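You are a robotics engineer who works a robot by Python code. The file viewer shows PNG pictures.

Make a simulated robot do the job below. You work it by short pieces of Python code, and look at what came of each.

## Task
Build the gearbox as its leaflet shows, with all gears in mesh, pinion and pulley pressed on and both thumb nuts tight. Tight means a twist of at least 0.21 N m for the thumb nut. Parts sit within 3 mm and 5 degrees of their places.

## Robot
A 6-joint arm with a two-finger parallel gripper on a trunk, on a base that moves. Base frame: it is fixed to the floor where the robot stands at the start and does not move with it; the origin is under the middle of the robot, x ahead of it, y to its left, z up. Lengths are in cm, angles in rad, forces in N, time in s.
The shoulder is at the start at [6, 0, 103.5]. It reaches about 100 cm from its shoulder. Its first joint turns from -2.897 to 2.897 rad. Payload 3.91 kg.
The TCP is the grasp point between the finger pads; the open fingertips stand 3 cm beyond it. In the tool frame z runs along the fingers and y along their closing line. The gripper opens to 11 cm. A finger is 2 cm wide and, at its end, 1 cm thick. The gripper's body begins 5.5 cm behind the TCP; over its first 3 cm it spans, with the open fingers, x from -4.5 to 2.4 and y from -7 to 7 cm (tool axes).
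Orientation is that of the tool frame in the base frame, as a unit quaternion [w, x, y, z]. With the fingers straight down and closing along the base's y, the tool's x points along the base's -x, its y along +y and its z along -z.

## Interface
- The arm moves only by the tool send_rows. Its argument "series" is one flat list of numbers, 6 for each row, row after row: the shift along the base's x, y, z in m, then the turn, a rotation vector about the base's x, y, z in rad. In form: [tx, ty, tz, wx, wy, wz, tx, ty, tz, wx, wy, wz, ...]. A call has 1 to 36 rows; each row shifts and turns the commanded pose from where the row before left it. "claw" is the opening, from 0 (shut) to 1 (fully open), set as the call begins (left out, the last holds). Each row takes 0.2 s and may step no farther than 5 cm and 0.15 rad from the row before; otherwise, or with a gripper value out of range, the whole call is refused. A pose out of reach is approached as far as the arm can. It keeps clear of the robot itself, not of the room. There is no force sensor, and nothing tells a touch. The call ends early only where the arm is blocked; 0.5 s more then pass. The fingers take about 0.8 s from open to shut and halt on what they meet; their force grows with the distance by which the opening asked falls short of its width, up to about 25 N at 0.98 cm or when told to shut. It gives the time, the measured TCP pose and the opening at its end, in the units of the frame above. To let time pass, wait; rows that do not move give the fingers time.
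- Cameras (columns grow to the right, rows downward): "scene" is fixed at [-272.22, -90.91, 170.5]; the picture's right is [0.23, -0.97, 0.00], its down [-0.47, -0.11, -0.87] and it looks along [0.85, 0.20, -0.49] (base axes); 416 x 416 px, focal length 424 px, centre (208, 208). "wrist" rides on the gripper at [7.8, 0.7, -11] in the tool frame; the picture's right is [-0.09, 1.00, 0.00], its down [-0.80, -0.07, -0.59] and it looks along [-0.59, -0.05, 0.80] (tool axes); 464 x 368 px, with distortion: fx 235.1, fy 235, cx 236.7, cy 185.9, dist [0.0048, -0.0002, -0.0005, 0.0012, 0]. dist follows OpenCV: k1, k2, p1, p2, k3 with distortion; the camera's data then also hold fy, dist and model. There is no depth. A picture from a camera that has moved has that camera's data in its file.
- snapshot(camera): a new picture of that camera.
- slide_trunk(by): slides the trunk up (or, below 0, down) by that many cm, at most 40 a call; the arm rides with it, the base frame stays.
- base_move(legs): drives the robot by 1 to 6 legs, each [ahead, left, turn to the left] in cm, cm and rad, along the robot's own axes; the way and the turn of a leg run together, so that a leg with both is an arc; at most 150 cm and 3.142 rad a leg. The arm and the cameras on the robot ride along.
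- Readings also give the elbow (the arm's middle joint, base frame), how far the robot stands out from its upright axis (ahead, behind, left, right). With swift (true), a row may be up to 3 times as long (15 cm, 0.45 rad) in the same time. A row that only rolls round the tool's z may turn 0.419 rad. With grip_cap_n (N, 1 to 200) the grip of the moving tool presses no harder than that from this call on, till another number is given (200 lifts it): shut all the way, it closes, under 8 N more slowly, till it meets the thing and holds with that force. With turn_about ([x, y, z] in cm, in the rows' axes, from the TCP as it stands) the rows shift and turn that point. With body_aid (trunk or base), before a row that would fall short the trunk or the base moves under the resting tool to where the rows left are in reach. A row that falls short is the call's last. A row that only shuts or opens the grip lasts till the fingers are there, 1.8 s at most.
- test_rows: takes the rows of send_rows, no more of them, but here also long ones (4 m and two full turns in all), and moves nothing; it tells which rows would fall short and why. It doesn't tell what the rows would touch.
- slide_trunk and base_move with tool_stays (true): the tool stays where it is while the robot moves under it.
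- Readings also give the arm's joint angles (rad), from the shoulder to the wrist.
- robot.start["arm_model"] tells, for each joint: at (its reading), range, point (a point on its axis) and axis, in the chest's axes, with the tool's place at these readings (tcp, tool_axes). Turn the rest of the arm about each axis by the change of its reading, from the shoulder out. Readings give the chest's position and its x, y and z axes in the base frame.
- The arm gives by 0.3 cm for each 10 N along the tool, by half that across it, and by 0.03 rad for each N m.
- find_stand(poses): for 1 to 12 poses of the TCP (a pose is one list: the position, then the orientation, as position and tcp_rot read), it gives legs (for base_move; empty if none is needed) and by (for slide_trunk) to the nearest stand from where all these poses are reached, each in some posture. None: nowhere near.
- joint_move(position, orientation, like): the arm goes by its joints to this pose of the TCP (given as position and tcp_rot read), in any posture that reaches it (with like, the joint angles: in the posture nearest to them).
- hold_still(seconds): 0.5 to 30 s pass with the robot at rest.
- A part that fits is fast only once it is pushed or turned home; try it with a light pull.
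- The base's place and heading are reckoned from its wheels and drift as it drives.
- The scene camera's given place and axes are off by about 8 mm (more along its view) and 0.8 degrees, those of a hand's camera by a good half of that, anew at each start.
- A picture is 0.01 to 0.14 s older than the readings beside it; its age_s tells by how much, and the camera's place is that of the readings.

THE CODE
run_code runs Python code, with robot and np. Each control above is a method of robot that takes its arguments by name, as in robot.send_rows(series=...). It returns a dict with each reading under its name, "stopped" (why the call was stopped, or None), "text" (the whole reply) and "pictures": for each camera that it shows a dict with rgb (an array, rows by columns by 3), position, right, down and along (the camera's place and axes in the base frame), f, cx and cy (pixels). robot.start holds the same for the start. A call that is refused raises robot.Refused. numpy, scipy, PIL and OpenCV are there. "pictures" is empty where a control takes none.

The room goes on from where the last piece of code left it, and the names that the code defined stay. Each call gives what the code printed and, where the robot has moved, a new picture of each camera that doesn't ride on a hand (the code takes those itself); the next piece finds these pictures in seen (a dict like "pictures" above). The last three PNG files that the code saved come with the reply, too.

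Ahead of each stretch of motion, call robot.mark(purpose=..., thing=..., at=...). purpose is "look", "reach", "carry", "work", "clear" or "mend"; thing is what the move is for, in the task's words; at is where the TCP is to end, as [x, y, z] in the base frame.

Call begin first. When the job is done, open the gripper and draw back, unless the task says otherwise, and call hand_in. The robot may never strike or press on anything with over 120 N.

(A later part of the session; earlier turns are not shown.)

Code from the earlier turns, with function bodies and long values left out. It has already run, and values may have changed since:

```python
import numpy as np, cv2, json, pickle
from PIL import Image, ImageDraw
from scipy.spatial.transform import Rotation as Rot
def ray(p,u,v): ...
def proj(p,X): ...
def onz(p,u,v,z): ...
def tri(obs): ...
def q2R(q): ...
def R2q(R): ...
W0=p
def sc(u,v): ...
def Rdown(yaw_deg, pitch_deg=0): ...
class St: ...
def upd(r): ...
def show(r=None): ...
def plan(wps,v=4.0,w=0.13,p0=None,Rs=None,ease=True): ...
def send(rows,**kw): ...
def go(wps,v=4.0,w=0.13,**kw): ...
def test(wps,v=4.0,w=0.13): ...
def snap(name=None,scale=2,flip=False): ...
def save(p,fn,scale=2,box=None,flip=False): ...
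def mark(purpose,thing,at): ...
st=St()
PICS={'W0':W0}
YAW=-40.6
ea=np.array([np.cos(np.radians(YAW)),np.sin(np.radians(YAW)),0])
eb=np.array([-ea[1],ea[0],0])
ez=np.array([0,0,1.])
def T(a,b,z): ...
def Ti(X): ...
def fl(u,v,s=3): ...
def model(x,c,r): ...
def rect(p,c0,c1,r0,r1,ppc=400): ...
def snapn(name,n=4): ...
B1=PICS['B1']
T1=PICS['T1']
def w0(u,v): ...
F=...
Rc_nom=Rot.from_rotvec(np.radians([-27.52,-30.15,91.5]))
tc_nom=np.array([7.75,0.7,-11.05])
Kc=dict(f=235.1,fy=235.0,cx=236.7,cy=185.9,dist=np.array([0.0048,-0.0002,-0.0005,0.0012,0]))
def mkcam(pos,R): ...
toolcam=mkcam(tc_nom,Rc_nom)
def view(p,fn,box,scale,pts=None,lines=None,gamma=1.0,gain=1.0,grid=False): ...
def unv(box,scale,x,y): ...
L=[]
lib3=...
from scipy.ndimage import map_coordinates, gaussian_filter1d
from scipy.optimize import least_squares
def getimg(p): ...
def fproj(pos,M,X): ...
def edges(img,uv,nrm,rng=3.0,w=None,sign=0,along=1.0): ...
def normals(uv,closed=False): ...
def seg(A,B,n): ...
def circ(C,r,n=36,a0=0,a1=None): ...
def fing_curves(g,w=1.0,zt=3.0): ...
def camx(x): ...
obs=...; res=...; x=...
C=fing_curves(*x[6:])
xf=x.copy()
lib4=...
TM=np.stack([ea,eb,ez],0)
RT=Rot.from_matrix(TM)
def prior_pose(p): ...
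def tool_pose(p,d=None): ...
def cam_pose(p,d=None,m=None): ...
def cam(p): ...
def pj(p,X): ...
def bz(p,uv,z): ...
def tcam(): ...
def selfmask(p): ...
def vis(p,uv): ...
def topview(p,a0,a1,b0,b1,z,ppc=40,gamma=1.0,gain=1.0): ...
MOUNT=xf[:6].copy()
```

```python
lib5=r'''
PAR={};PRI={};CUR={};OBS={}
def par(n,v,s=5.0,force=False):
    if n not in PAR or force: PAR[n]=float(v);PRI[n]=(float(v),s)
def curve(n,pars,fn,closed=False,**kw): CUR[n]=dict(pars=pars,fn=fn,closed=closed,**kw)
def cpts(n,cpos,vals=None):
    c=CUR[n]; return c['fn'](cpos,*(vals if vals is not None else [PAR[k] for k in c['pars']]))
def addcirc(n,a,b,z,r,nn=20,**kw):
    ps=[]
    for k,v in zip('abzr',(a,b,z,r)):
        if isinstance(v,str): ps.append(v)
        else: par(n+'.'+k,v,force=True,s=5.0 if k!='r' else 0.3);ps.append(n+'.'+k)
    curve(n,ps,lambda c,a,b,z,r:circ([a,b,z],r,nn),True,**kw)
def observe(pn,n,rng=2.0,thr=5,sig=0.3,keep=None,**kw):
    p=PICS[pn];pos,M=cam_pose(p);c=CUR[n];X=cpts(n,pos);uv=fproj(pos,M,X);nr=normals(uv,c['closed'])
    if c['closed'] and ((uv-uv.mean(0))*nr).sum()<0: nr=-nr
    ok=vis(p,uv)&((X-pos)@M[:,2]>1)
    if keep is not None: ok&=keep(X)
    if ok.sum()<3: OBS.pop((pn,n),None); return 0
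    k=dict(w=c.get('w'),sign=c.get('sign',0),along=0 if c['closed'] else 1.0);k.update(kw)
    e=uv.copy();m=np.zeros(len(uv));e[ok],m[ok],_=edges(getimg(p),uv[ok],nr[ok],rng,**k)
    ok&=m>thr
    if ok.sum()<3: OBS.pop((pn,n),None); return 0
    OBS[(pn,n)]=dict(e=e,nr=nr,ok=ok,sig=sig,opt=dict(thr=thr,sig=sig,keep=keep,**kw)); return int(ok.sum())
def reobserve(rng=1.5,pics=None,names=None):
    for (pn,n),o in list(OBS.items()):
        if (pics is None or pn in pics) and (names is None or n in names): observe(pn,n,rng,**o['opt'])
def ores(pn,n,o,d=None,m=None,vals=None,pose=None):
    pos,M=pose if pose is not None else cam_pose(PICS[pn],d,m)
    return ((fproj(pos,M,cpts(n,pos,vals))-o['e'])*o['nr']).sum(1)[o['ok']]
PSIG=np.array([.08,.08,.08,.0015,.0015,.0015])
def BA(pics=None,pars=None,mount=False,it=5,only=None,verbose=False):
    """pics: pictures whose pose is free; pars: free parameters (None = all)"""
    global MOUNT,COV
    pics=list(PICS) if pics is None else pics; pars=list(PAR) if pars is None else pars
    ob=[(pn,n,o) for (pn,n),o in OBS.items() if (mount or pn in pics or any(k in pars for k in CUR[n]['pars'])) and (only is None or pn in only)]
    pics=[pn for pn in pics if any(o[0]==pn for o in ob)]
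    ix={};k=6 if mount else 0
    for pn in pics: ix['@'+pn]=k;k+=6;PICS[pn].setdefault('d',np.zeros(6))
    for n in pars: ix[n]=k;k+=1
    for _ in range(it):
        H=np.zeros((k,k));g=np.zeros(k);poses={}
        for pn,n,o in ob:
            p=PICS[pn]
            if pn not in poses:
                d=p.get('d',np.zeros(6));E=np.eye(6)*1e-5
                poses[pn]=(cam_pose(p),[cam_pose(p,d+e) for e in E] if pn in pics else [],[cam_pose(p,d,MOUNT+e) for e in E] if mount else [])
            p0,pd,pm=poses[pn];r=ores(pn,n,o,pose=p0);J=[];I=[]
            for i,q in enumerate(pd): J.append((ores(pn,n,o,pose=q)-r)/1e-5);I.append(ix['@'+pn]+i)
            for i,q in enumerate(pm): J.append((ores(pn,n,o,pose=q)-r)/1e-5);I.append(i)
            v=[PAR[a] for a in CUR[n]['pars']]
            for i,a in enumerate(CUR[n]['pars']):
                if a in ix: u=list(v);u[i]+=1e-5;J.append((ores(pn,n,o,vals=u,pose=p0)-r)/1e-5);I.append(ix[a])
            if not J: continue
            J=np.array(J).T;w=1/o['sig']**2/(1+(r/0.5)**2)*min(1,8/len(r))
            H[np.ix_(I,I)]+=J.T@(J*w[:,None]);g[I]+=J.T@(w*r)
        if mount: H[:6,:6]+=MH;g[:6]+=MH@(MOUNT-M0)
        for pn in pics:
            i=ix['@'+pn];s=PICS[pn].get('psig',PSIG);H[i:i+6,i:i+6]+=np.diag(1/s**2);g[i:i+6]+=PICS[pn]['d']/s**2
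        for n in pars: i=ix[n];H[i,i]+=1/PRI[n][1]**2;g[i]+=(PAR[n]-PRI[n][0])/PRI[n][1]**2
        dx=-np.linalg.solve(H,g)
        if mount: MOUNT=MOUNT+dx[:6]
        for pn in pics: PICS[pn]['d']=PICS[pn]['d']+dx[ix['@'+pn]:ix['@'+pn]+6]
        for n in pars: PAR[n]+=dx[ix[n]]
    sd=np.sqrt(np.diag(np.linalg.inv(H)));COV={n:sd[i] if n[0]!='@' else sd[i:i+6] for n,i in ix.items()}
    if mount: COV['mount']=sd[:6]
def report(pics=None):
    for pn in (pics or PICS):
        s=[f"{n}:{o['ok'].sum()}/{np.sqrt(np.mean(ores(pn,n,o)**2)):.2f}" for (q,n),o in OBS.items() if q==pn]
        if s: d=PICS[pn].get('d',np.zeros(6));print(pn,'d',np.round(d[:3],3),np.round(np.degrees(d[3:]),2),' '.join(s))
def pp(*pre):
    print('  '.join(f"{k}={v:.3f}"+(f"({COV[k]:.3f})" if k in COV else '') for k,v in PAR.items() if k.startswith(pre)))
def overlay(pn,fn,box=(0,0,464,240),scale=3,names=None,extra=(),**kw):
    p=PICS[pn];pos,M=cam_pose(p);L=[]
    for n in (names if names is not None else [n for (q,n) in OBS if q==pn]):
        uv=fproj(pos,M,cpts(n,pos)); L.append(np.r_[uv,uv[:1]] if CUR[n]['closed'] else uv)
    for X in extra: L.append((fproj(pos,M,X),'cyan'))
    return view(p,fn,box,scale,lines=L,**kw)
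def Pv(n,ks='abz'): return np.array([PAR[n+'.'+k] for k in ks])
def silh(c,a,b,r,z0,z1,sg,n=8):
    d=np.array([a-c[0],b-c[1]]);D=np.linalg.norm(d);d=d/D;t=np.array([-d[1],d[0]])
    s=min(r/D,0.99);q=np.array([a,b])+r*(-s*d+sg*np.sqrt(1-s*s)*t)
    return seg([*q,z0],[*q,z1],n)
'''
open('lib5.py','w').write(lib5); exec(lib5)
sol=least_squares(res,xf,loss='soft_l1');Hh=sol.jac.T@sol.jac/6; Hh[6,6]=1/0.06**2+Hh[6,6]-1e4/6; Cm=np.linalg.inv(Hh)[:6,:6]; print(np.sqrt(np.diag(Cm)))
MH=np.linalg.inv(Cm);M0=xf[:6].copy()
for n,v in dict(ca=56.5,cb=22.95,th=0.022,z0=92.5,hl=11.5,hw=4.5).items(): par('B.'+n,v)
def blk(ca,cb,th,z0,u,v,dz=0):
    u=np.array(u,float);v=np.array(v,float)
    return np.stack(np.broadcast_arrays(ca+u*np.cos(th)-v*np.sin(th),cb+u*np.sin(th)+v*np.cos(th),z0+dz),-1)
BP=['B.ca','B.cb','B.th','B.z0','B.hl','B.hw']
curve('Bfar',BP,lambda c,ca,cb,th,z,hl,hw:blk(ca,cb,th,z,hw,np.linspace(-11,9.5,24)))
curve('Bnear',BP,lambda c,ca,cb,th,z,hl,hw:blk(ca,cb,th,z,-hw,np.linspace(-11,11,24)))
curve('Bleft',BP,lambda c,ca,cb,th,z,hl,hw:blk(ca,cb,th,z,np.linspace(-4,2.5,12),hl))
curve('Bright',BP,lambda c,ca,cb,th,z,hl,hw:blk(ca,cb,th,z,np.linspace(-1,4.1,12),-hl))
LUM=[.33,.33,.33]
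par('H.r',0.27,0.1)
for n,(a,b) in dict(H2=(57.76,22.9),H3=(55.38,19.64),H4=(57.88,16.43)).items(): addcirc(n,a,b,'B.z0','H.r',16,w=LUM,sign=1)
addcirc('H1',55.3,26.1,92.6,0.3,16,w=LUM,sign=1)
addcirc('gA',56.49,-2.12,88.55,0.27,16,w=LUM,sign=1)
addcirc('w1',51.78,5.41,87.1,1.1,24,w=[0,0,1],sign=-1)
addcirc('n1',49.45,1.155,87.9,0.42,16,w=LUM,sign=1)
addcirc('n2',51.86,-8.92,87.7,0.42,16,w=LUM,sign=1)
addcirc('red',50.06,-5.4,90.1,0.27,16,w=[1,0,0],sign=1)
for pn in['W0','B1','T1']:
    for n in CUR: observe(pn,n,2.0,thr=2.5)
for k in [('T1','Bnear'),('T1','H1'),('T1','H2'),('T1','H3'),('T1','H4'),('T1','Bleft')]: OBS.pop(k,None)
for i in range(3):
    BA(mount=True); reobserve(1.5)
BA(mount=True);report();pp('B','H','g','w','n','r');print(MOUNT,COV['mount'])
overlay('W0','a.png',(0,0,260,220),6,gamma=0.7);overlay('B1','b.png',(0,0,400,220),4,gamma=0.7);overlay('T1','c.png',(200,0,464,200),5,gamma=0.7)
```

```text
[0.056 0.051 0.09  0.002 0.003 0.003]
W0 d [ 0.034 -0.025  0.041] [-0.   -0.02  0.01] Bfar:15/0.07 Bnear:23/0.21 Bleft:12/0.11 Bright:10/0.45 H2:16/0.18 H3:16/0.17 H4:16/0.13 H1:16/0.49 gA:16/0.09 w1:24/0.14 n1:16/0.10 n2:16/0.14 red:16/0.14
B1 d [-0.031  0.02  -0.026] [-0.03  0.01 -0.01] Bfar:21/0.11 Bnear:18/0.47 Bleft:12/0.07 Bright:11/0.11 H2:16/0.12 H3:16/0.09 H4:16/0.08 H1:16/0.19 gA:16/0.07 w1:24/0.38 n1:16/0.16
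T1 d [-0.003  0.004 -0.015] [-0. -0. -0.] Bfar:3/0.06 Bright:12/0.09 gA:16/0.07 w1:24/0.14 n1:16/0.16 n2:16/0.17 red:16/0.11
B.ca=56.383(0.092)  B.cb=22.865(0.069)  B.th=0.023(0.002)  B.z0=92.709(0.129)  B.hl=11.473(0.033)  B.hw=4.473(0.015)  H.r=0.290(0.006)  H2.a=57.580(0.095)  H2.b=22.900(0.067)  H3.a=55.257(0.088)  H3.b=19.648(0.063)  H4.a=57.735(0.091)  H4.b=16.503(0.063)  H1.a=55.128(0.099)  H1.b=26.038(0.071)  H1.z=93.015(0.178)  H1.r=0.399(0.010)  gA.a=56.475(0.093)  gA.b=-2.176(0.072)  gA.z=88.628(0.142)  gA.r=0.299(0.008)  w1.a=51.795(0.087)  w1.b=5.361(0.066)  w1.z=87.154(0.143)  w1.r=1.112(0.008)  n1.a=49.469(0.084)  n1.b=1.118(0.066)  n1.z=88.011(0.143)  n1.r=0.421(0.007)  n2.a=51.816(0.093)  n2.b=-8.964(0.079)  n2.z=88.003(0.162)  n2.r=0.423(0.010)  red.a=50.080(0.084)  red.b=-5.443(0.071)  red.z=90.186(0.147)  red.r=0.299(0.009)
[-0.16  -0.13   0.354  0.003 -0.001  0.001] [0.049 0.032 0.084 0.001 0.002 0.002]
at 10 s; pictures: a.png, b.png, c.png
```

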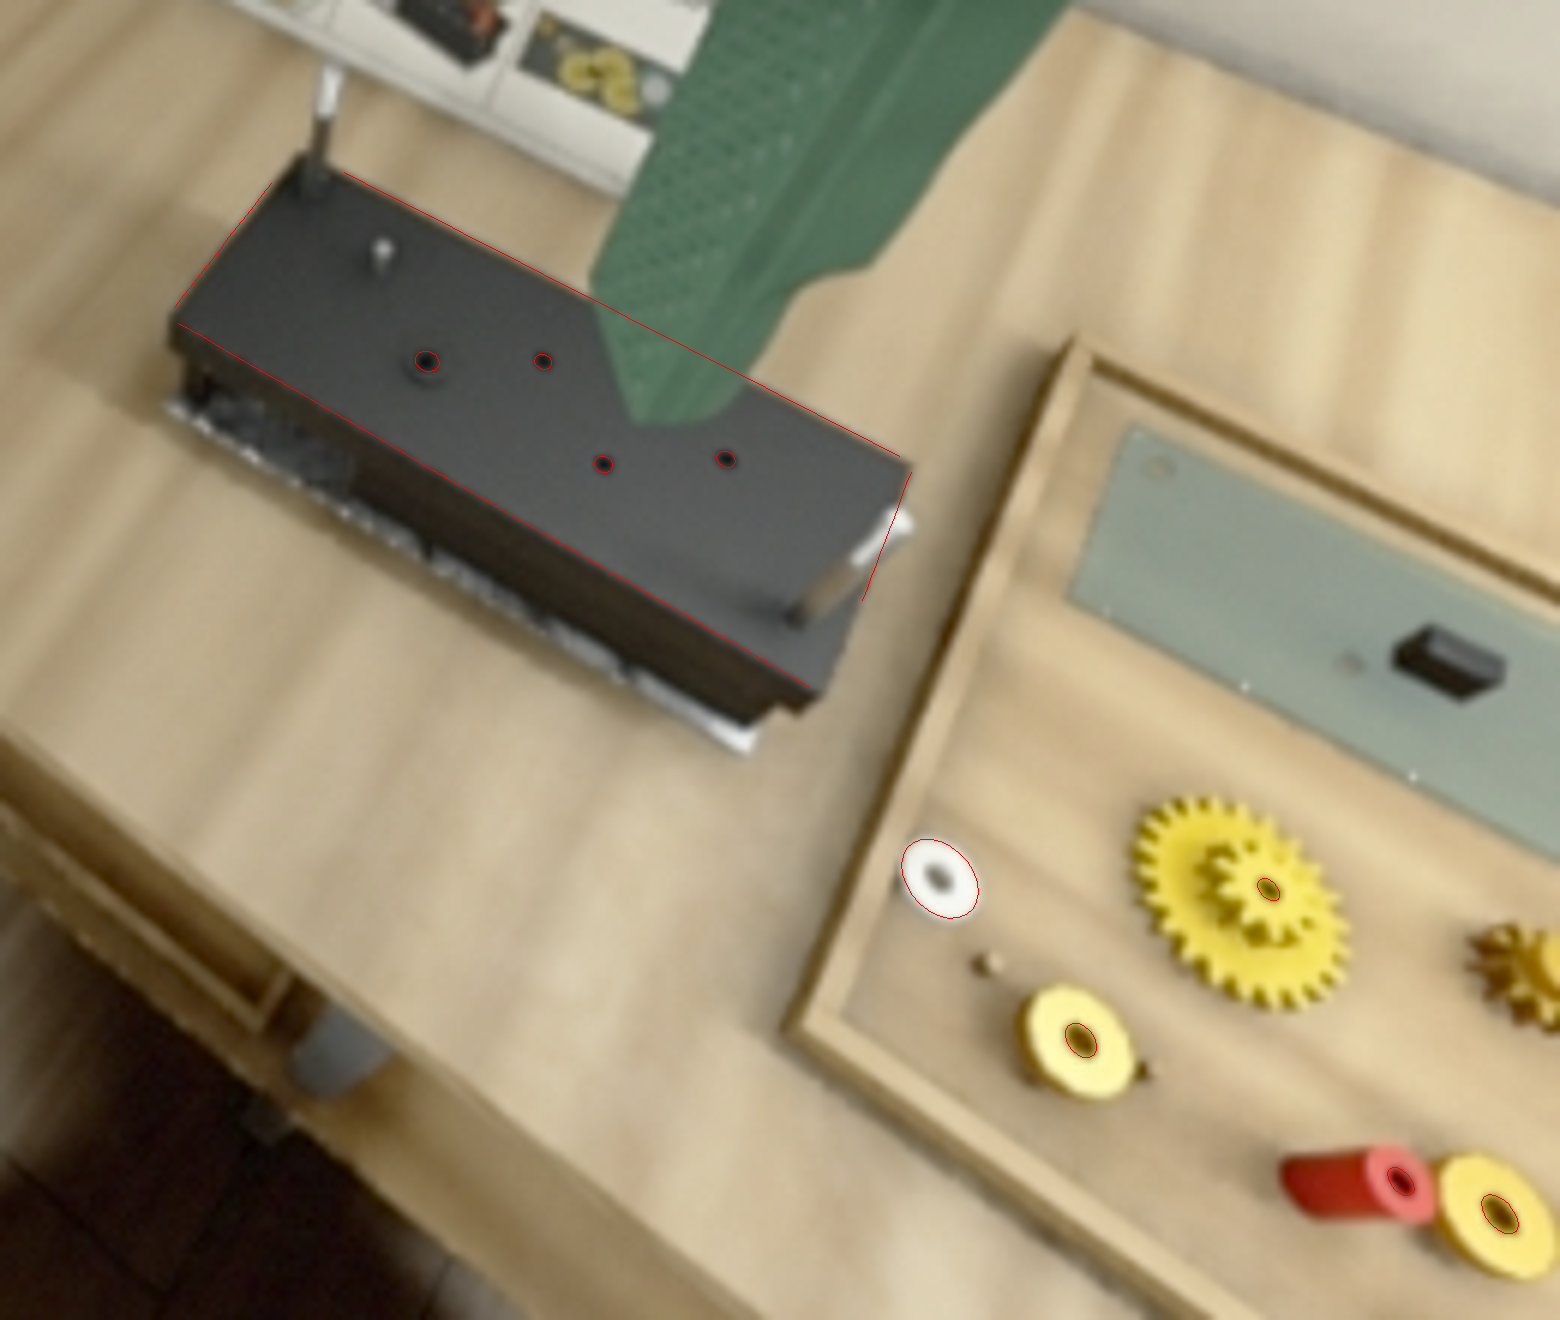

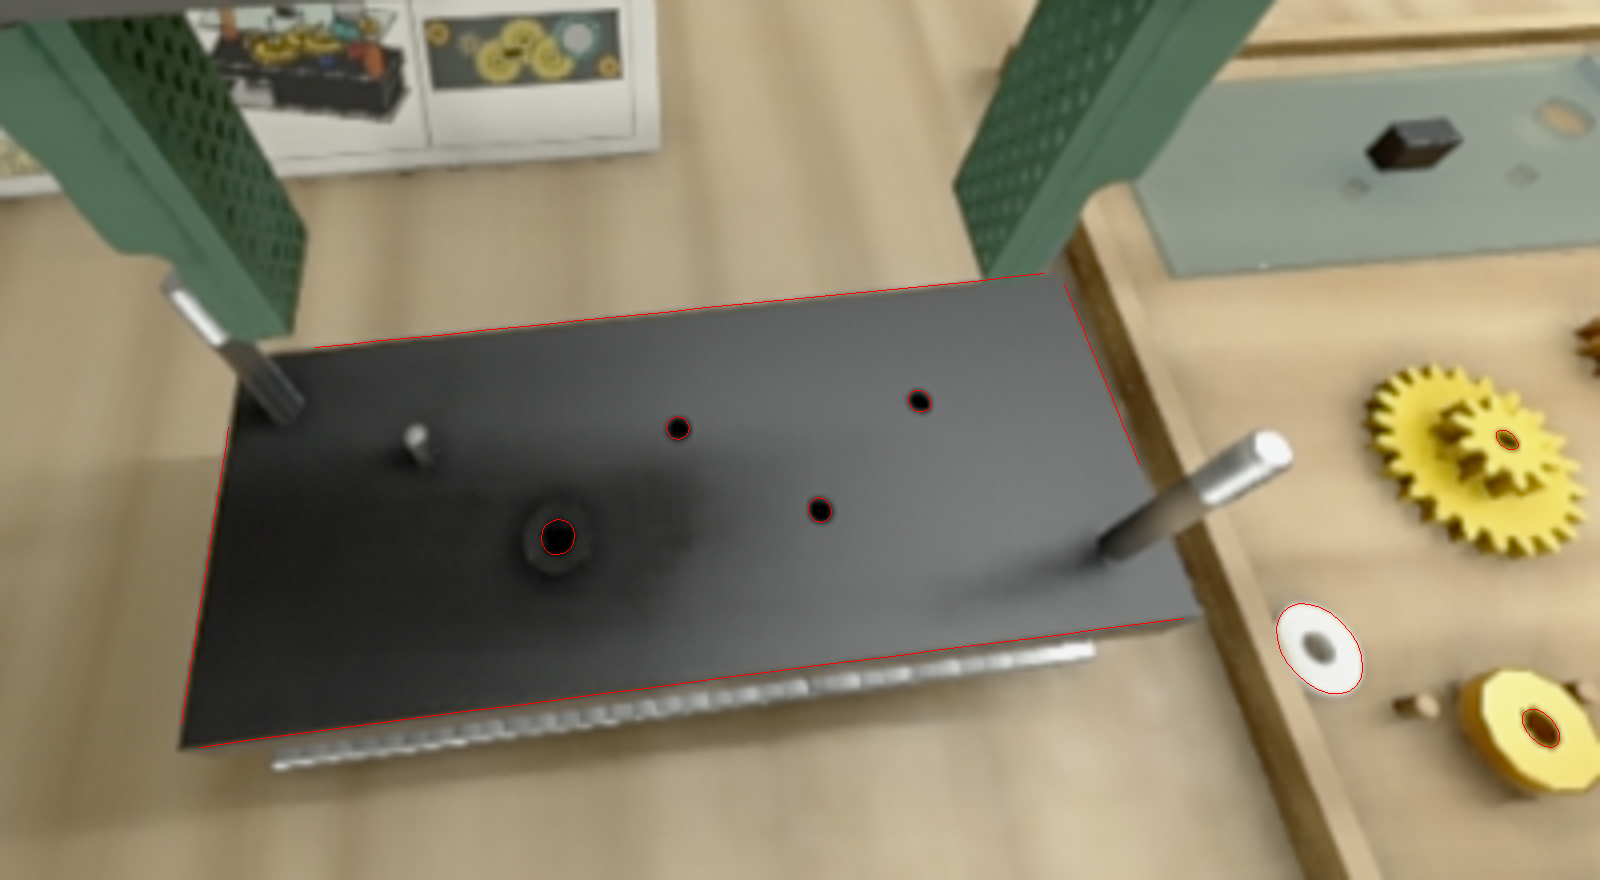

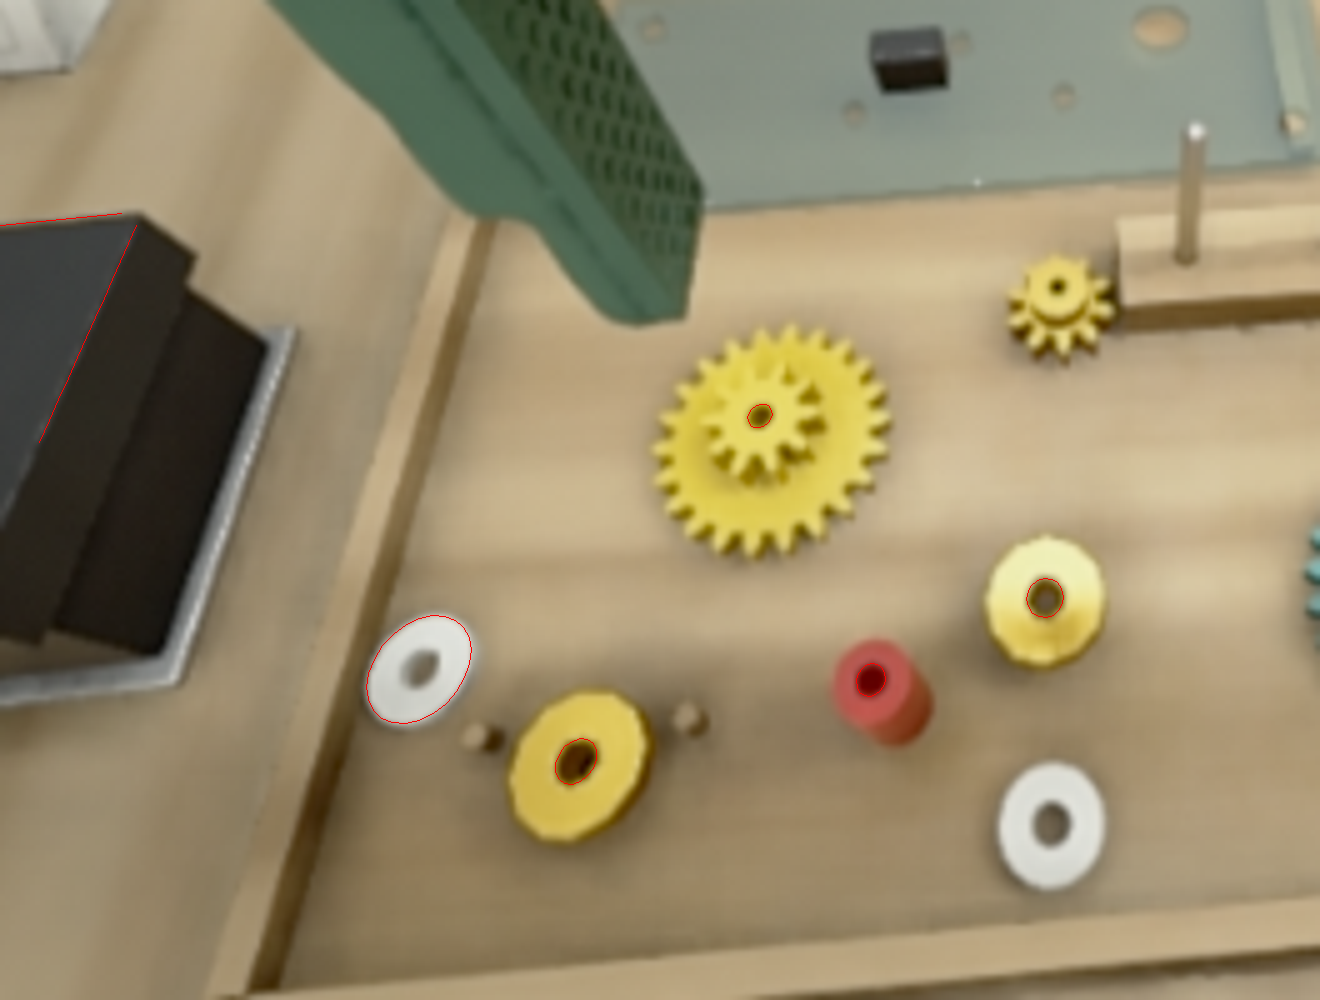

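```python
def Rt(psi): return Rdown(YAW+psi)
def goT(wps,**kw):
    W=[]
    for w in wps:
        W.append((T(*w[0]),Rt(w[1]) if not isinstance(w[1],Rot) and w[1] is not None else w[1])+tuple(w[2:]))
    r=go(W,**kw); return r
def shw():
    r=st.last
    print('t',r.get('time'),'cmd',Ti(st.p),'meas-cmd',Ti(st.mp-st.p),'rot',np.round(TM@(st.mR*st.R.inv()).as_rotvec(degrees=True),2),'gap',r.get('finger_gap'),'q',r.get('joint angles'),r.get('stopped') or '')
def markT(pu,th,X): mark(pu,th,T(*X))
addcirc('pin',59.3,-9.65,88.6,0.25,16,w=LUM,sign=1)
X=bz(T1,fl(634,676),88.5);print(X)
P=[X[0],X[1],95.5]
markT('reach','pinion',[X[0],X[1],90.9])
goT([(P,-60)],claw=2.7/11); shw()
p=snapn('P1'); view(p,'a.png',(0,0,464,240),3)
```

```text
[59.396 -9.603 88.5  ]
t 12.3 cmd [59.396 -9.603 95.5  ] meas-cmd [-0.028 -0.057  0.19 ] rot [-0.04  0.47  0.05] gap 2.66 q [0.833, 0.777, 0.0, 1.285, -0.002, 1.084, 0.923]
at 12 s; pictures: scene, a.png
```

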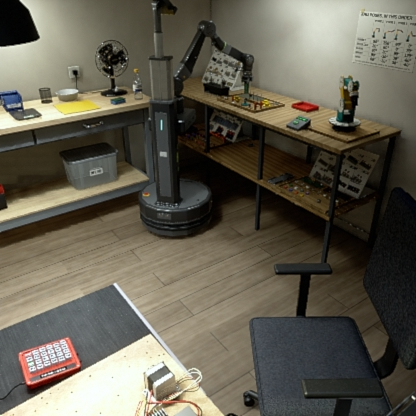

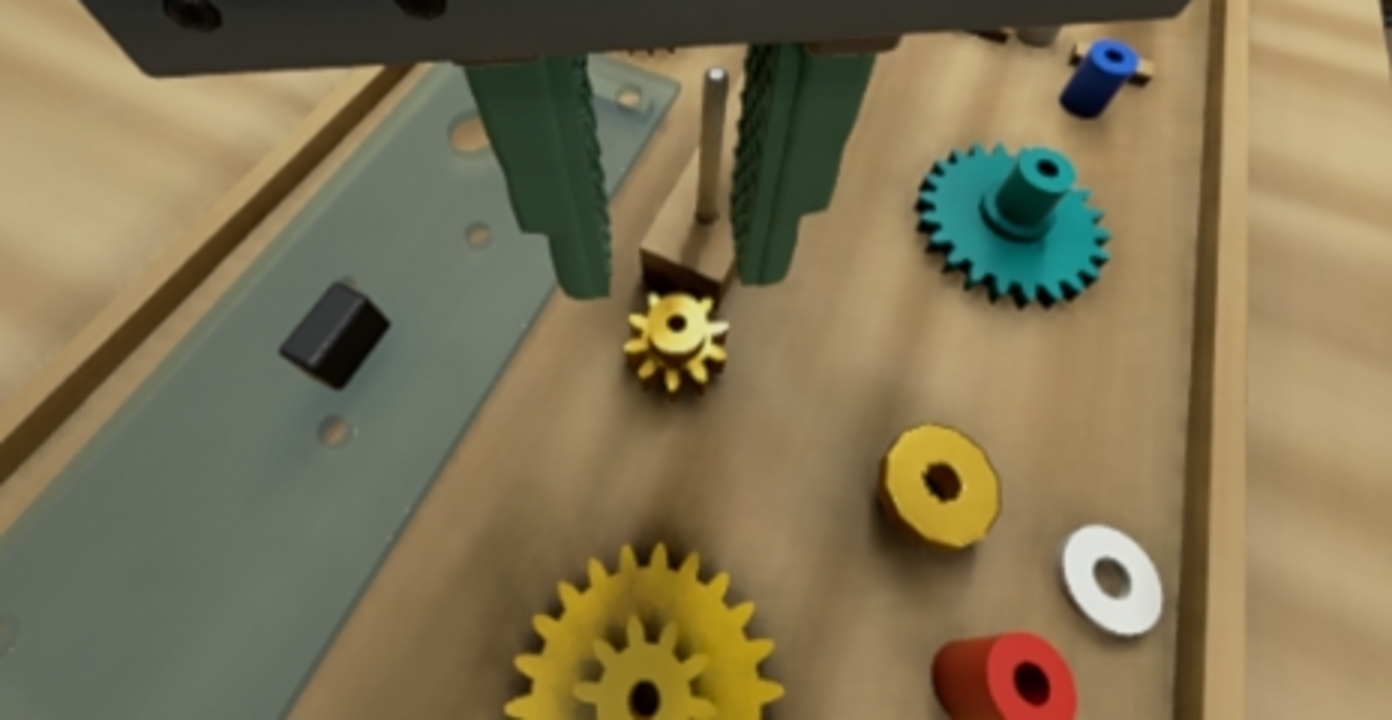

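```python
P1=PICS['P1']
def v3(x,y): return unv((0,0,464,240),3,x,y)
def tri2(*o): return tri([(cam(PICS[pn]),*uv) for pn,uv in o])
NEW={'pin':[('T1',fl(634,676)),('P1',v3(677,323))],'teal':[('T1',fl(872,840)),('P1',v3(1047,168))],'blue':[('T1',fl(1058,876)),('P1',v3(1113,54))],
'w2':[('T1',fl(631,999)),('P1',v3(1112,578))],'s1':[('T1',fl(717,583)),('P1',v3(716,75))],'s1b':[('T1',fl(712,657)),('P1',v3(707,218))],
'c1':[('T1',fl(513,572)),('P1',v3(334,430))],'c3':[('T1',fl(638,561)),('P1',v3(478,235))],'cR':[('T1',fl(777,578)),('P1',v3(629,98))],
'rack':[('T1',fl(672,685)),('P1',v3(721,284))],'rack2':[('T1',fl(670,638)),('P1',v3(641,250))]}
X={}
for k,o in NEW.items(): X[k],e=tri2(*o);print(k,X[k],np.round(e,2))
addcirc('pin',*X['pin'],0.25,16,w=LUM,sign=1);addcirc('teal',*X['teal'],0.3,16,w=LUM,sign=1);addcirc('blue',*X['blue'],0.3,16,w=LUM,sign=1);addcirc('w2',*X['w2'],1.1,24,w=[0,0,1],sign=-1)
for pn in['T1','P1']:
    for n in['pin','teal','blue','w2','gA','n2','red']: observe(pn,n,2.5,thr=2.5)
for i in range(2): BA(mount=True); reobserve(1.5)
BA(mount=True);report();pp('g','w','n','r','p','t','b');print(MOUNT,COV['mount'])
ex=[]
overlay('P1','a.png',(195,95,285,175),12)
L=[fproj(*tcam(),c) for c in fing_curves(2.66,0.953)]
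view(P1,'b.png',(165,125,325,235),8,lines=L,gamma=0.7)
```

```text
pin [59.104 -9.613 89.078] [0.01 0.01]
teal [ 51.319 -17.912  90.213] [0. 0.]
blue [ 49.71  -24.551  89.445] [0.02 0.02]
w2 [47.465 -8.873 87.393] [0. 0.]
s1 [ 59.805 -13.057  94.857] [0.02 0.02]
s1b [ 59.787 -13.083  88.833] [0.07 0.07]
c1 [66.027 -3.81  87.73 ] [0. 0.]
c3 [ 65.952 -10.086  87.951] [0.05 0.05]
cR [ 64.376 -16.929  87.906] [0.03 0.03]
rack [ 58.542 -11.203  88.996] [0.04 0.04]
rack2 [ 61.04  -11.33   88.701] [0.01 0.01]
W0 d [ 0.031 -0.023  0.052] [-0.01 -0.01  0.01] Bfar:15/0.07 Bnear:23/0.22 Bleft:12/0.11 Bright:10/0.45 H2:16/0.18 H3:16/0.17 H4:16/0.14 H1:16/0.49 gA:16/0.10 w1:24/0.14 n1:16/0.10 n2:16/0.18 red:16/0.24
B1 d [-0.038 -0.017 -0.01 ] [-0.05  0.01 -0.  ] Bfar:21/0.11 Bnear:18/0.33 Bleft:12/0.08 Bright:11/0.11 H2:16/0.12 H3:16/0.09 H4:16/0.08 H1:16/0.19 gA:16/0.09 w1:24/0.37 n1:16/0.16
T1 d [-0.029 -0.004 -0.011] [ 0.01  0.   -0.03] Bfar:3/0.05 Bright:12/0.09 gA:16/0.14 w1:24/0.13 n1:16/0.16 n2:16/0.14 red:16/0.13 pin:16/0.20 teal:16/0.09 blue:16/0.08 w2:24/0.07
P1 d [ 0.035  0.045 -0.032] [-0.01 -0.01  0.01] pin:16/0.15 teal:16/0.10 blue:16/0.06 w2:24/0.13 gA:10/0.14 n2:16/0.36 red:16/0.13
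gA.a=56.423(0.065)  gA.b=-2.212(0.055)  gA.z=88.713(0.119)  gA.r=0.307(0.006)  w1.a=51.751(0.065)  w1.b=5.324(0.052)  w1.z=87.237(0.121)  w1.r=1.111(0.008)  n1.a=49.423(0.061)  n1.b=1.088(0.052)  n1.z=88.101(0.119)  n1.r=0.420(0.007)  n2.a=51.748(0.061)  n2.b=-8.974(0.061)  n2.z=88.124(0.123)  n2.r=0.430(0.006)  red.a=50.019(0.059)  red.b=-5.465(0.055)  red.z=90.308(0.116)  red.r=0.313(0.005)  pin.a=59.191(0.070)  pin.b=-9.650(0.066)  pin.z=88.814(0.130)  pin.r=0.240(0.008)  teal.a=51.293(0.065)  teal.b=-17.998(0.080)  teal.z=90.060(0.123)  teal.r=0.298(0.008)  blue.a=49.650(0.071)  blue.b=-24.672(0.103)  blue.z=89.263(0.133)  blue.r=0.289(0.009)  w2.a=47.441(0.061)  w2.b=-8.866(0.061)  w2.z=87.257(0.127)  w2.r=1.107(0.007)
[-0.149 -0.115  0.322  0.004 -0.001  0.002] [0.046 0.03  0.078 0.001 0.002 0.002]
at 12 s; pictures: a.png, b.png
```

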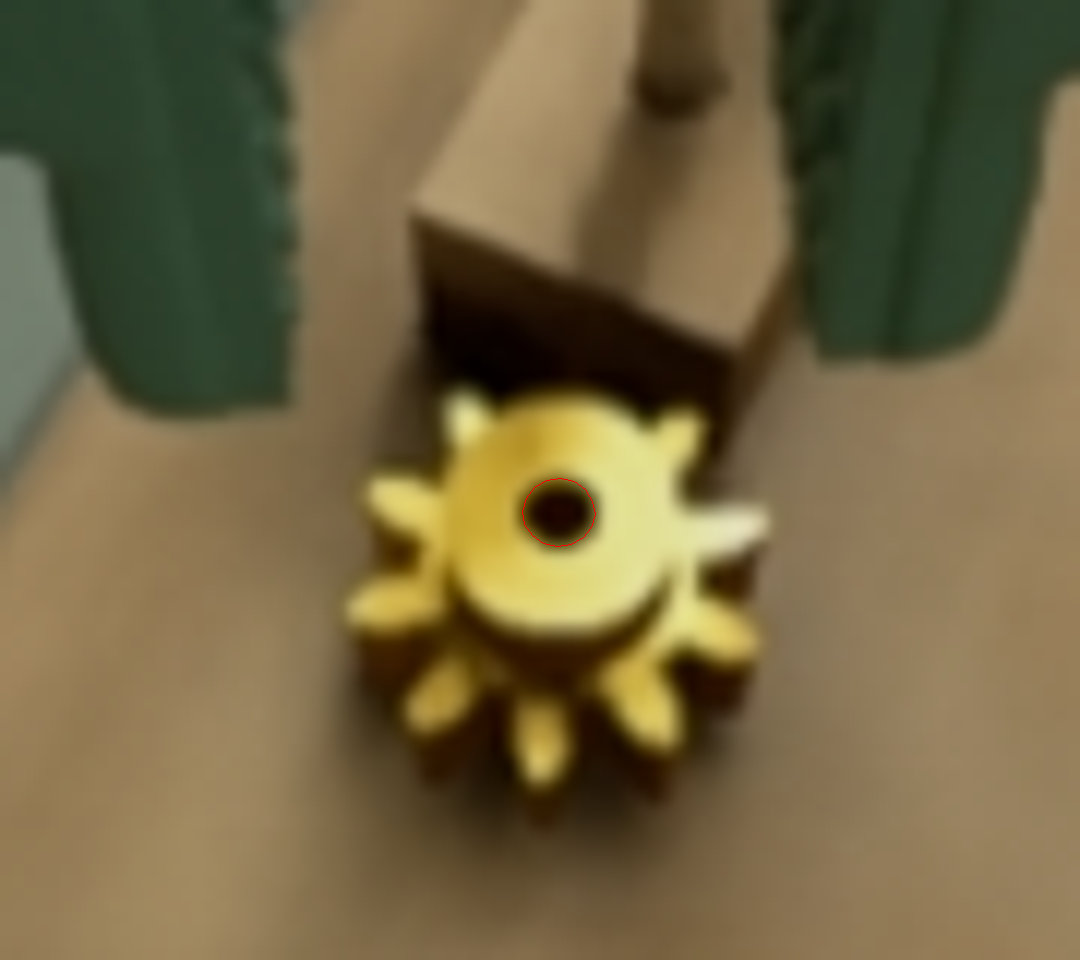

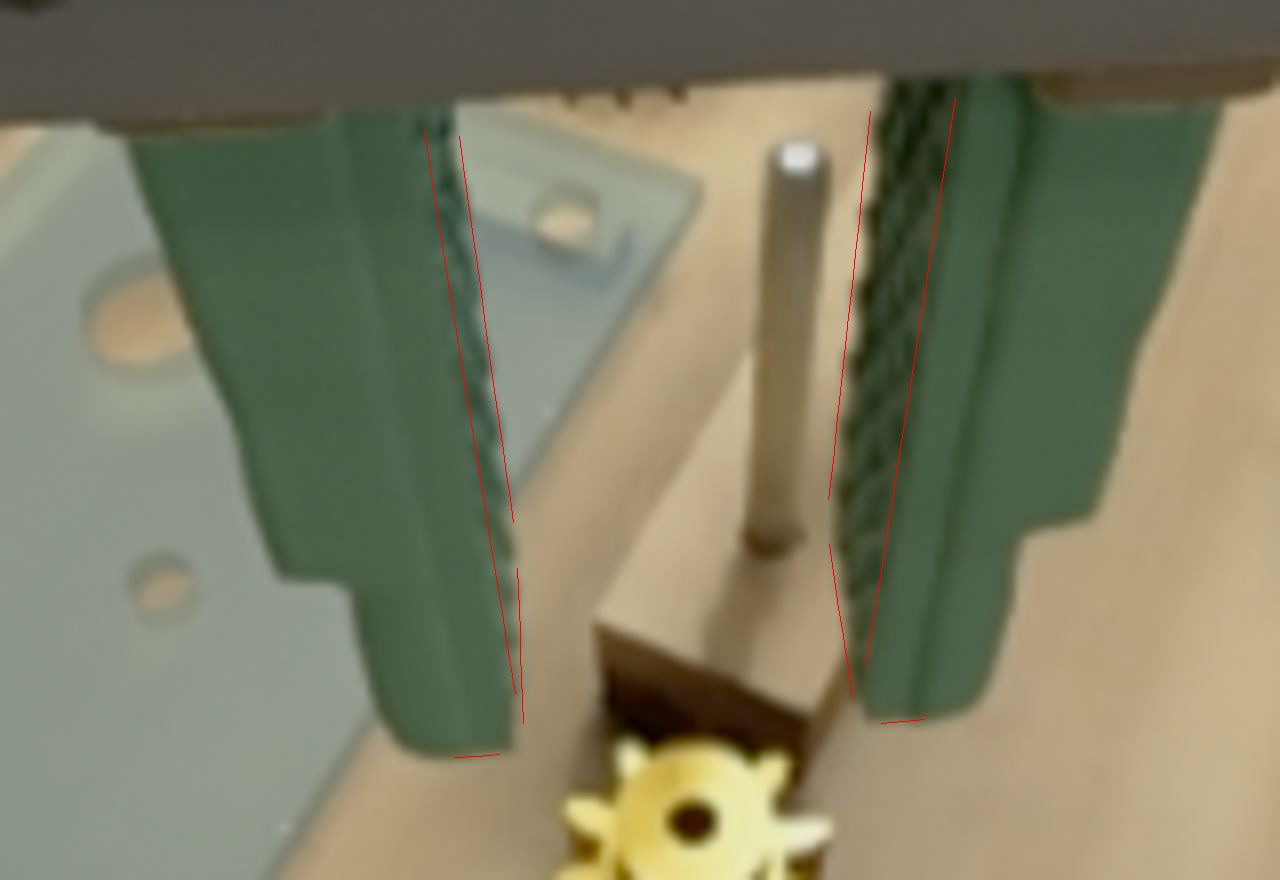

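```python
def fing2(g,go,w,t1,t2,t3,t4):
    C=[]
    for sg in(-1,1):
        y=sg*(g/2+go)
        C+=[seg([-w,y,-2.0],[-w,y,2.6],14),seg([w,y,-3.5],[w,y,2.0],14),seg([-0.75,y,3],[0.7,y,3],8),seg([w,y+sg*0.2,3],[w,y+sg*0.55,3],3),
            seg([w,y+sg*t1,-3.6],[w,y+sg*t2,-2.0],8),seg([w,y+sg*t3,1.2],[w,y+sg*t4,2.2],6)]
    return C
FP=['W0','L1','L2','B1','T1','P1']
def fitfing(x0,FP):
    x=x0.copy()
    for it,rng in enumerate([3,2,1.5]):
        obs=[]
        for n in FP:
            p=PICS[n]
            for ci,c in enumerate(fing2(p['gap'],*x[6:])):
                if p['gap']<6 and ci%6 in(0,1,2): continue
                uv=fproj(*camx(x),c);nr=normals(uv);e,m,d=edges(getimg(p),uv,nr,rng)
                obs.append((n,ci,e,nr,m>6))
        def res(x):
            r=[((fproj(*camx(x),fing2(PICS[n]['gap'],*x[6:])[ci])-e)*nr).sum(1)[ok]/(0.5 if PICS[n]['gap']>6 else 0.3) for n,ci,e,nr,ok in obs]
            return np.r_[np.concatenate(r),x[:3]/0.1,x[3:6]/0.003,x[6]/0.1,(x[7]-1)/0.02]
        sol=least_squares(res,x,loss='soft_l1');x=sol.x
    print(x[:3],np.degrees(x[3:6]),x[6:])
    for n,ci,e,nr,ok in obs:
        r=((fproj(*camx(x),fing2(PICS[n]['gap'],*x[6:])[ci])-e)*nr).sum(1)[ok]
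        if len(r) and n in FP[-3:]: print(n,ci,len(r),np.round(np.median(r),2),np.round(r.std(),2),end=' | ')
    return x,np.linalg.inv(sol.jac.T@sol.jac/6)[:6,:6]
xf2,Cm=fitfing(np.r_[MOUNT,0.07,0.97,1.5,1.45,0.95,0.87],FP); print('\n',np.sqrt(np.diag(Cm)))
MH=np.linalg.inv(Cm);M0=xf2[:6].copy()
BA(mount=True);pp('B','g','w','n','r','p','t','b');print(MOUNT,COV['mount'])
view(P1,'b.png',(165,125,325,235),8,lines=[fproj(*tcam(),c) for c in fing2(2.66,*xf2[6:])],gamma=0.7)
```

```text
[-0.069 -0.15   0.132] [ 0.134  0.056 -0.02 ] [0.081 0.967 1.411 1.371 0.966 0.963]
B1 0 12 -0.04 0.1 | B1 1 14 0.19 0.14 | B1 2 8 -0.07 0.05 | B1 4 8 -0.18 0.37 | B1 5 6 -0.29 0.36 | B1 6 12 0.03 0.07 | B1 7 14 -0.1 0.07 | B1 8 8 0.01 0.09 | B1 9 3 0.04 0.07 | B1 10 8 0.19 0.26 | B1 11 6 0.4 0.29 | T1 0 14 -0.07 0.11 | T1 1 9 0.15 0.21 | T1 2 8 -0.13 0.07 | T1 3 3 -0.07 0.17 | T1 4 8 -0.14 0.17 | T1 5 6 0.26 0.1 | T1 6 14 -0.06 0.08 | T1 7 14 0.02 0.09 | T1 8 8 0.07 0.11 | T1 9 3 0.06 0.18 | T1 10 8 0.16 0.2 | T1 11 6 -0.44 0.18 | P1 3 3 -0.05 0.17 | P1 4 8 0.09 0.17 | P1 5 6 -0.08 0.03 | P1 9 3 -0.15 0.19 | P1 10 8 -0.16 0.2 | P1 11 6 0.49 0.09 | 
 [0.038 0.029 0.061 0.001 0.003 0.002]
B.ca=56.238(0.067)  B.cb=22.829(0.057)  B.th=0.024(0.002)  B.z0=92.966(0.089)  B.hl=11.457(0.028)  B.hw=4.464(0.013)  gA.a=56.347(0.061)  gA.b=-2.173(0.052)  gA.z=88.898(0.099)  gA.r=0.307(0.006)  w1.a=51.665(0.060)  w1.b=5.350(0.050)  w1.z=87.432(0.101)  w1.r=1.110(0.008)  n1.a=49.346(0.057)  n1.b=1.114(0.051)  n1.z=88.291(0.100)  n1.r=0.420(0.007)  n2.a=51.686(0.058)  n2.b=-8.939(0.059)  n2.z=88.302(0.106)  n2.r=0.430(0.006)  red.a=49.952(0.055)  red.b=-5.435(0.054)  red.z=90.489(0.098)  red.r=0.313(0.005)  pin.a=59.126(0.066)  pin.b=-9.604(0.063)  pin.z=88.993(0.112)  pin.r=0.240(0.008)  teal.a=51.245(0.060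)  teal.b=-17.962(0.078)  teal.z=90.231(0.105)  teal.r=0.298(0.008)  blue.a=49.613(0.064)  blue.b=-24.635(0.102)  blue.z=89.432(0.116)  blue.r=0.289(0.009)  w2.a=47.381(0.058)  w2.b=-8.838(0.059)  w2.z=87.432(0.111)  w2.r=1.106(0.007)
[-0.053 -0.133  0.15   0.003 -0.001  0.   ] [0.03  0.023 0.05  0.001 0.002 0.001]
at 12 s; pictures: b.png
```

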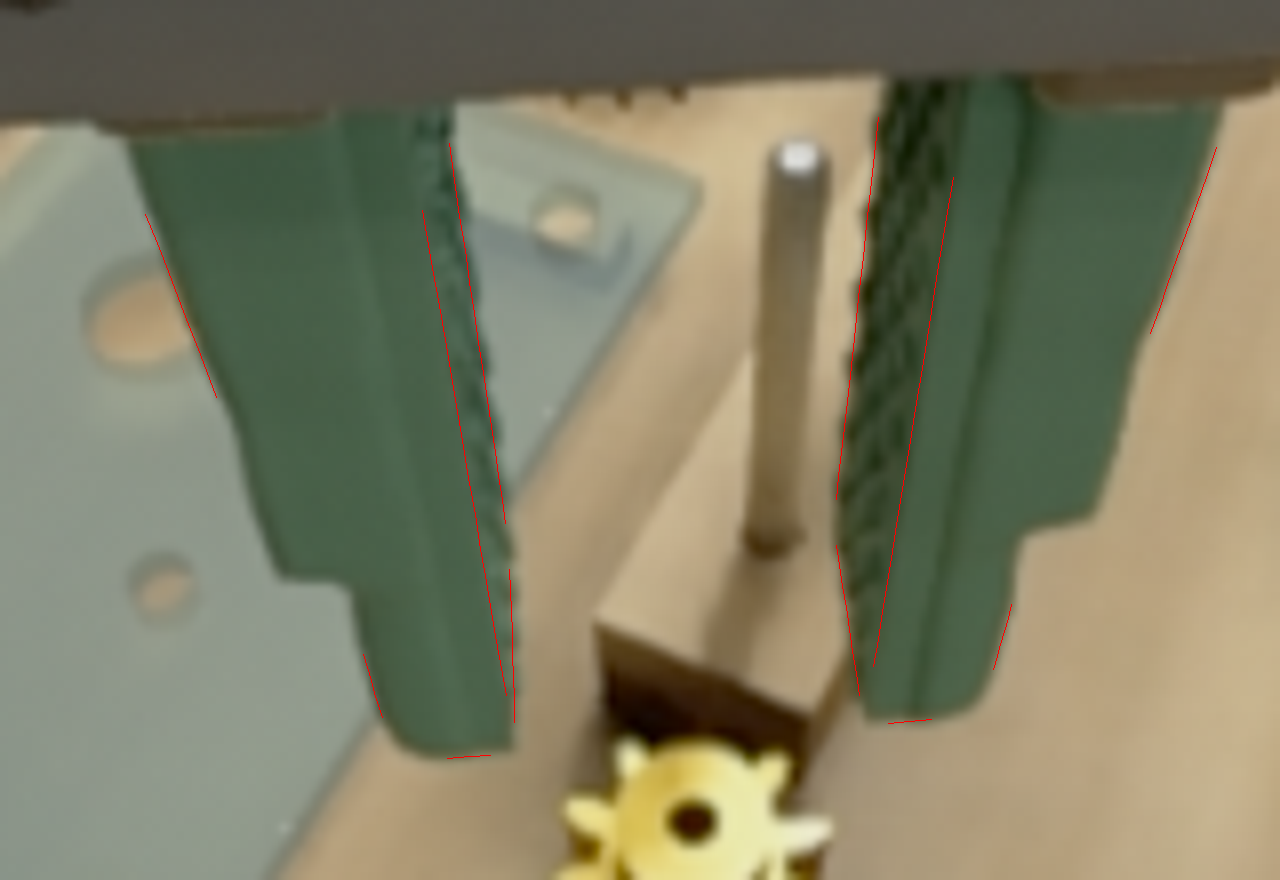

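```python
lib6=r'''
def gear_outline(a,b,z,N,ph,m=0.25,bl=0.04):
    rp=N*m/2;ra=rp+m;rf=rp-1.25*m;rb=rp*np.cos(np.radians(20));inv=lambda x:np.tan(x)-x
    rs=np.linspace(rf,ra,6);h=(np.pi*m/2-bl)/2/rp+inv(np.radians(20))-inv(np.arccos(np.minimum(1,rb/np.maximum(rs,rb))))
    A=np.r_[-h,h[::-1]];R=np.r_[rs,rs[::-1]]
    A=(ph+A[None]+2*np.pi/N*np.arange(N)[:,None]).ravel();R=np.tile(R,N)
    X=np.stack([a+R*np.cos(A),b+R*np.sin(A),0*A+z],1);return np.r_[X,X[:1]]
def harm(p,a,b,z,N,w=(.5,.5,0),arc=None,rr=None,pose=None,mask=True):
    rp=N*0.125;rs=np.linspace(rp-0.12,rp+0.17,5) if rr is None else np.linspace(*rr,5)
    th=np.arange(N*16)*2*np.pi/(N*16)
    X=np.stack(np.broadcast_arrays(a+rs[:,None]*np.cos(th),b+rs[:,None]*np.sin(th),z),-1).reshape(-1,3)
    uv=pj(p,X) if pose is None else fproj(*pose,X)
    I=map_coordinates(getimg(p)@np.array(w,float),[uv[:,1],uv[:,0]],order=1,mode='nearest').reshape(len(rs),-1)
    ok=(vis(p,uv) if mask else np.ones(len(uv),bool)).reshape(len(rs),-1).all(0)
    if arc is not None: ok&=np.abs((np.degrees(th)-arc[0]+180)%360-180)<arc[1]
    I=I.mean(0);I=I-np.convolve(np.r_[I[-8:],I,I[:8]],np.r_[.5,np.ones(15),.5]/16,'valid')
    return (I*np.exp(1j*N*th))[ok].sum()/max(ok.sum(),1)
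def gphase(p,a,b,zs,N,**k):
    H=[harm(p,a,b,z,N,**k) for z in zs];i=int(np.argmax(np.abs(H)))
    return round(float(zs[i]),3),round(float(np.degrees(np.angle(H[i])/N)),2),round(float(abs(H[i])),1)
'''
open('lib6.py','w').write(lib6); exec(lib6)
zs=np.arange(87.0,89.2,0.02)
for pn in['T1','P1']:
    print(pn,'pin',gphase(PICS[pn],*Pv('pin','ab'),zs,10))
    print(pn,'teal',gphase(PICS[pn],*Pv('teal','ab'),zs,22,w=(-1,.5,.5)),gphase(PICS[pn],*Pv('teal','ab'),zs,22,w=(0,0,1)))
for pn in['W0','B1','T1','P1']:
    print(pn,'gA',[gphase(PICS[pn],*Pv('gA','ab'),zs,N,w=(.5,.5,-.7)) for N in(21,22,23,10)])
z,ph,_=gphase(P1,*Pv('pin','ab'),zs,10)
overlay('P1','a.png',(195,95,285,175),12,extra=[gear_outline(*Pv('pin','ab'),z,10,np.radians(ph)),gear_outline(*Pv('pin','ab'),87.0,10,np.radians(ph)),circ(Pv('pin'),0.8)])
z,ph,_=gphase(P1,*Pv('gA','ab'),zs,22,w=(.5,.5,-.7))
overlay('P1','b.png',(190,0,310,80),10,extra=[gear_outline(*Pv('gA','ab'),z,22,np.radians(ph)),gear_outline(*Pv('gA'),10,np.radians(ph))])
```

```text
T1 pin (88.14, 2.18, 19.9)
T1 teal (87.6, -5.88, 10.4) (87.88, -5.97, 13.7)
P1 pin (88.12, 2.19, 31.7)
P1 teal (87.7, -5.86, 12.8) (87.76, -5.78, 16.3)
W0 gA [(87.44, 5.68, 4.9), (87.7, -4.9, 7.1), (87.98, 0.82, 3.9), (88.88, -17.5, 5.0)]
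B1 gA [(87.48, 7.46, 10.3), (87.7, -4.73, 14.2), (87.9, -0.19, 9.2), (88.9, 17.49, 8.9)]
T1 gA [(87.3, 1.91, 7.3), (87.72, -4.75, 11.6), (88.16, 4.89, 6.0), (88.96, -17.65, 8.1)]
P1 gA [(87.48, -1.79, 16.8), (87.0, -4.54, 23.6), (87.0, -6.84, 8.4), (87.0, -15.93, 13.4)]
at 12 s; pictures: a.png, b.png
```

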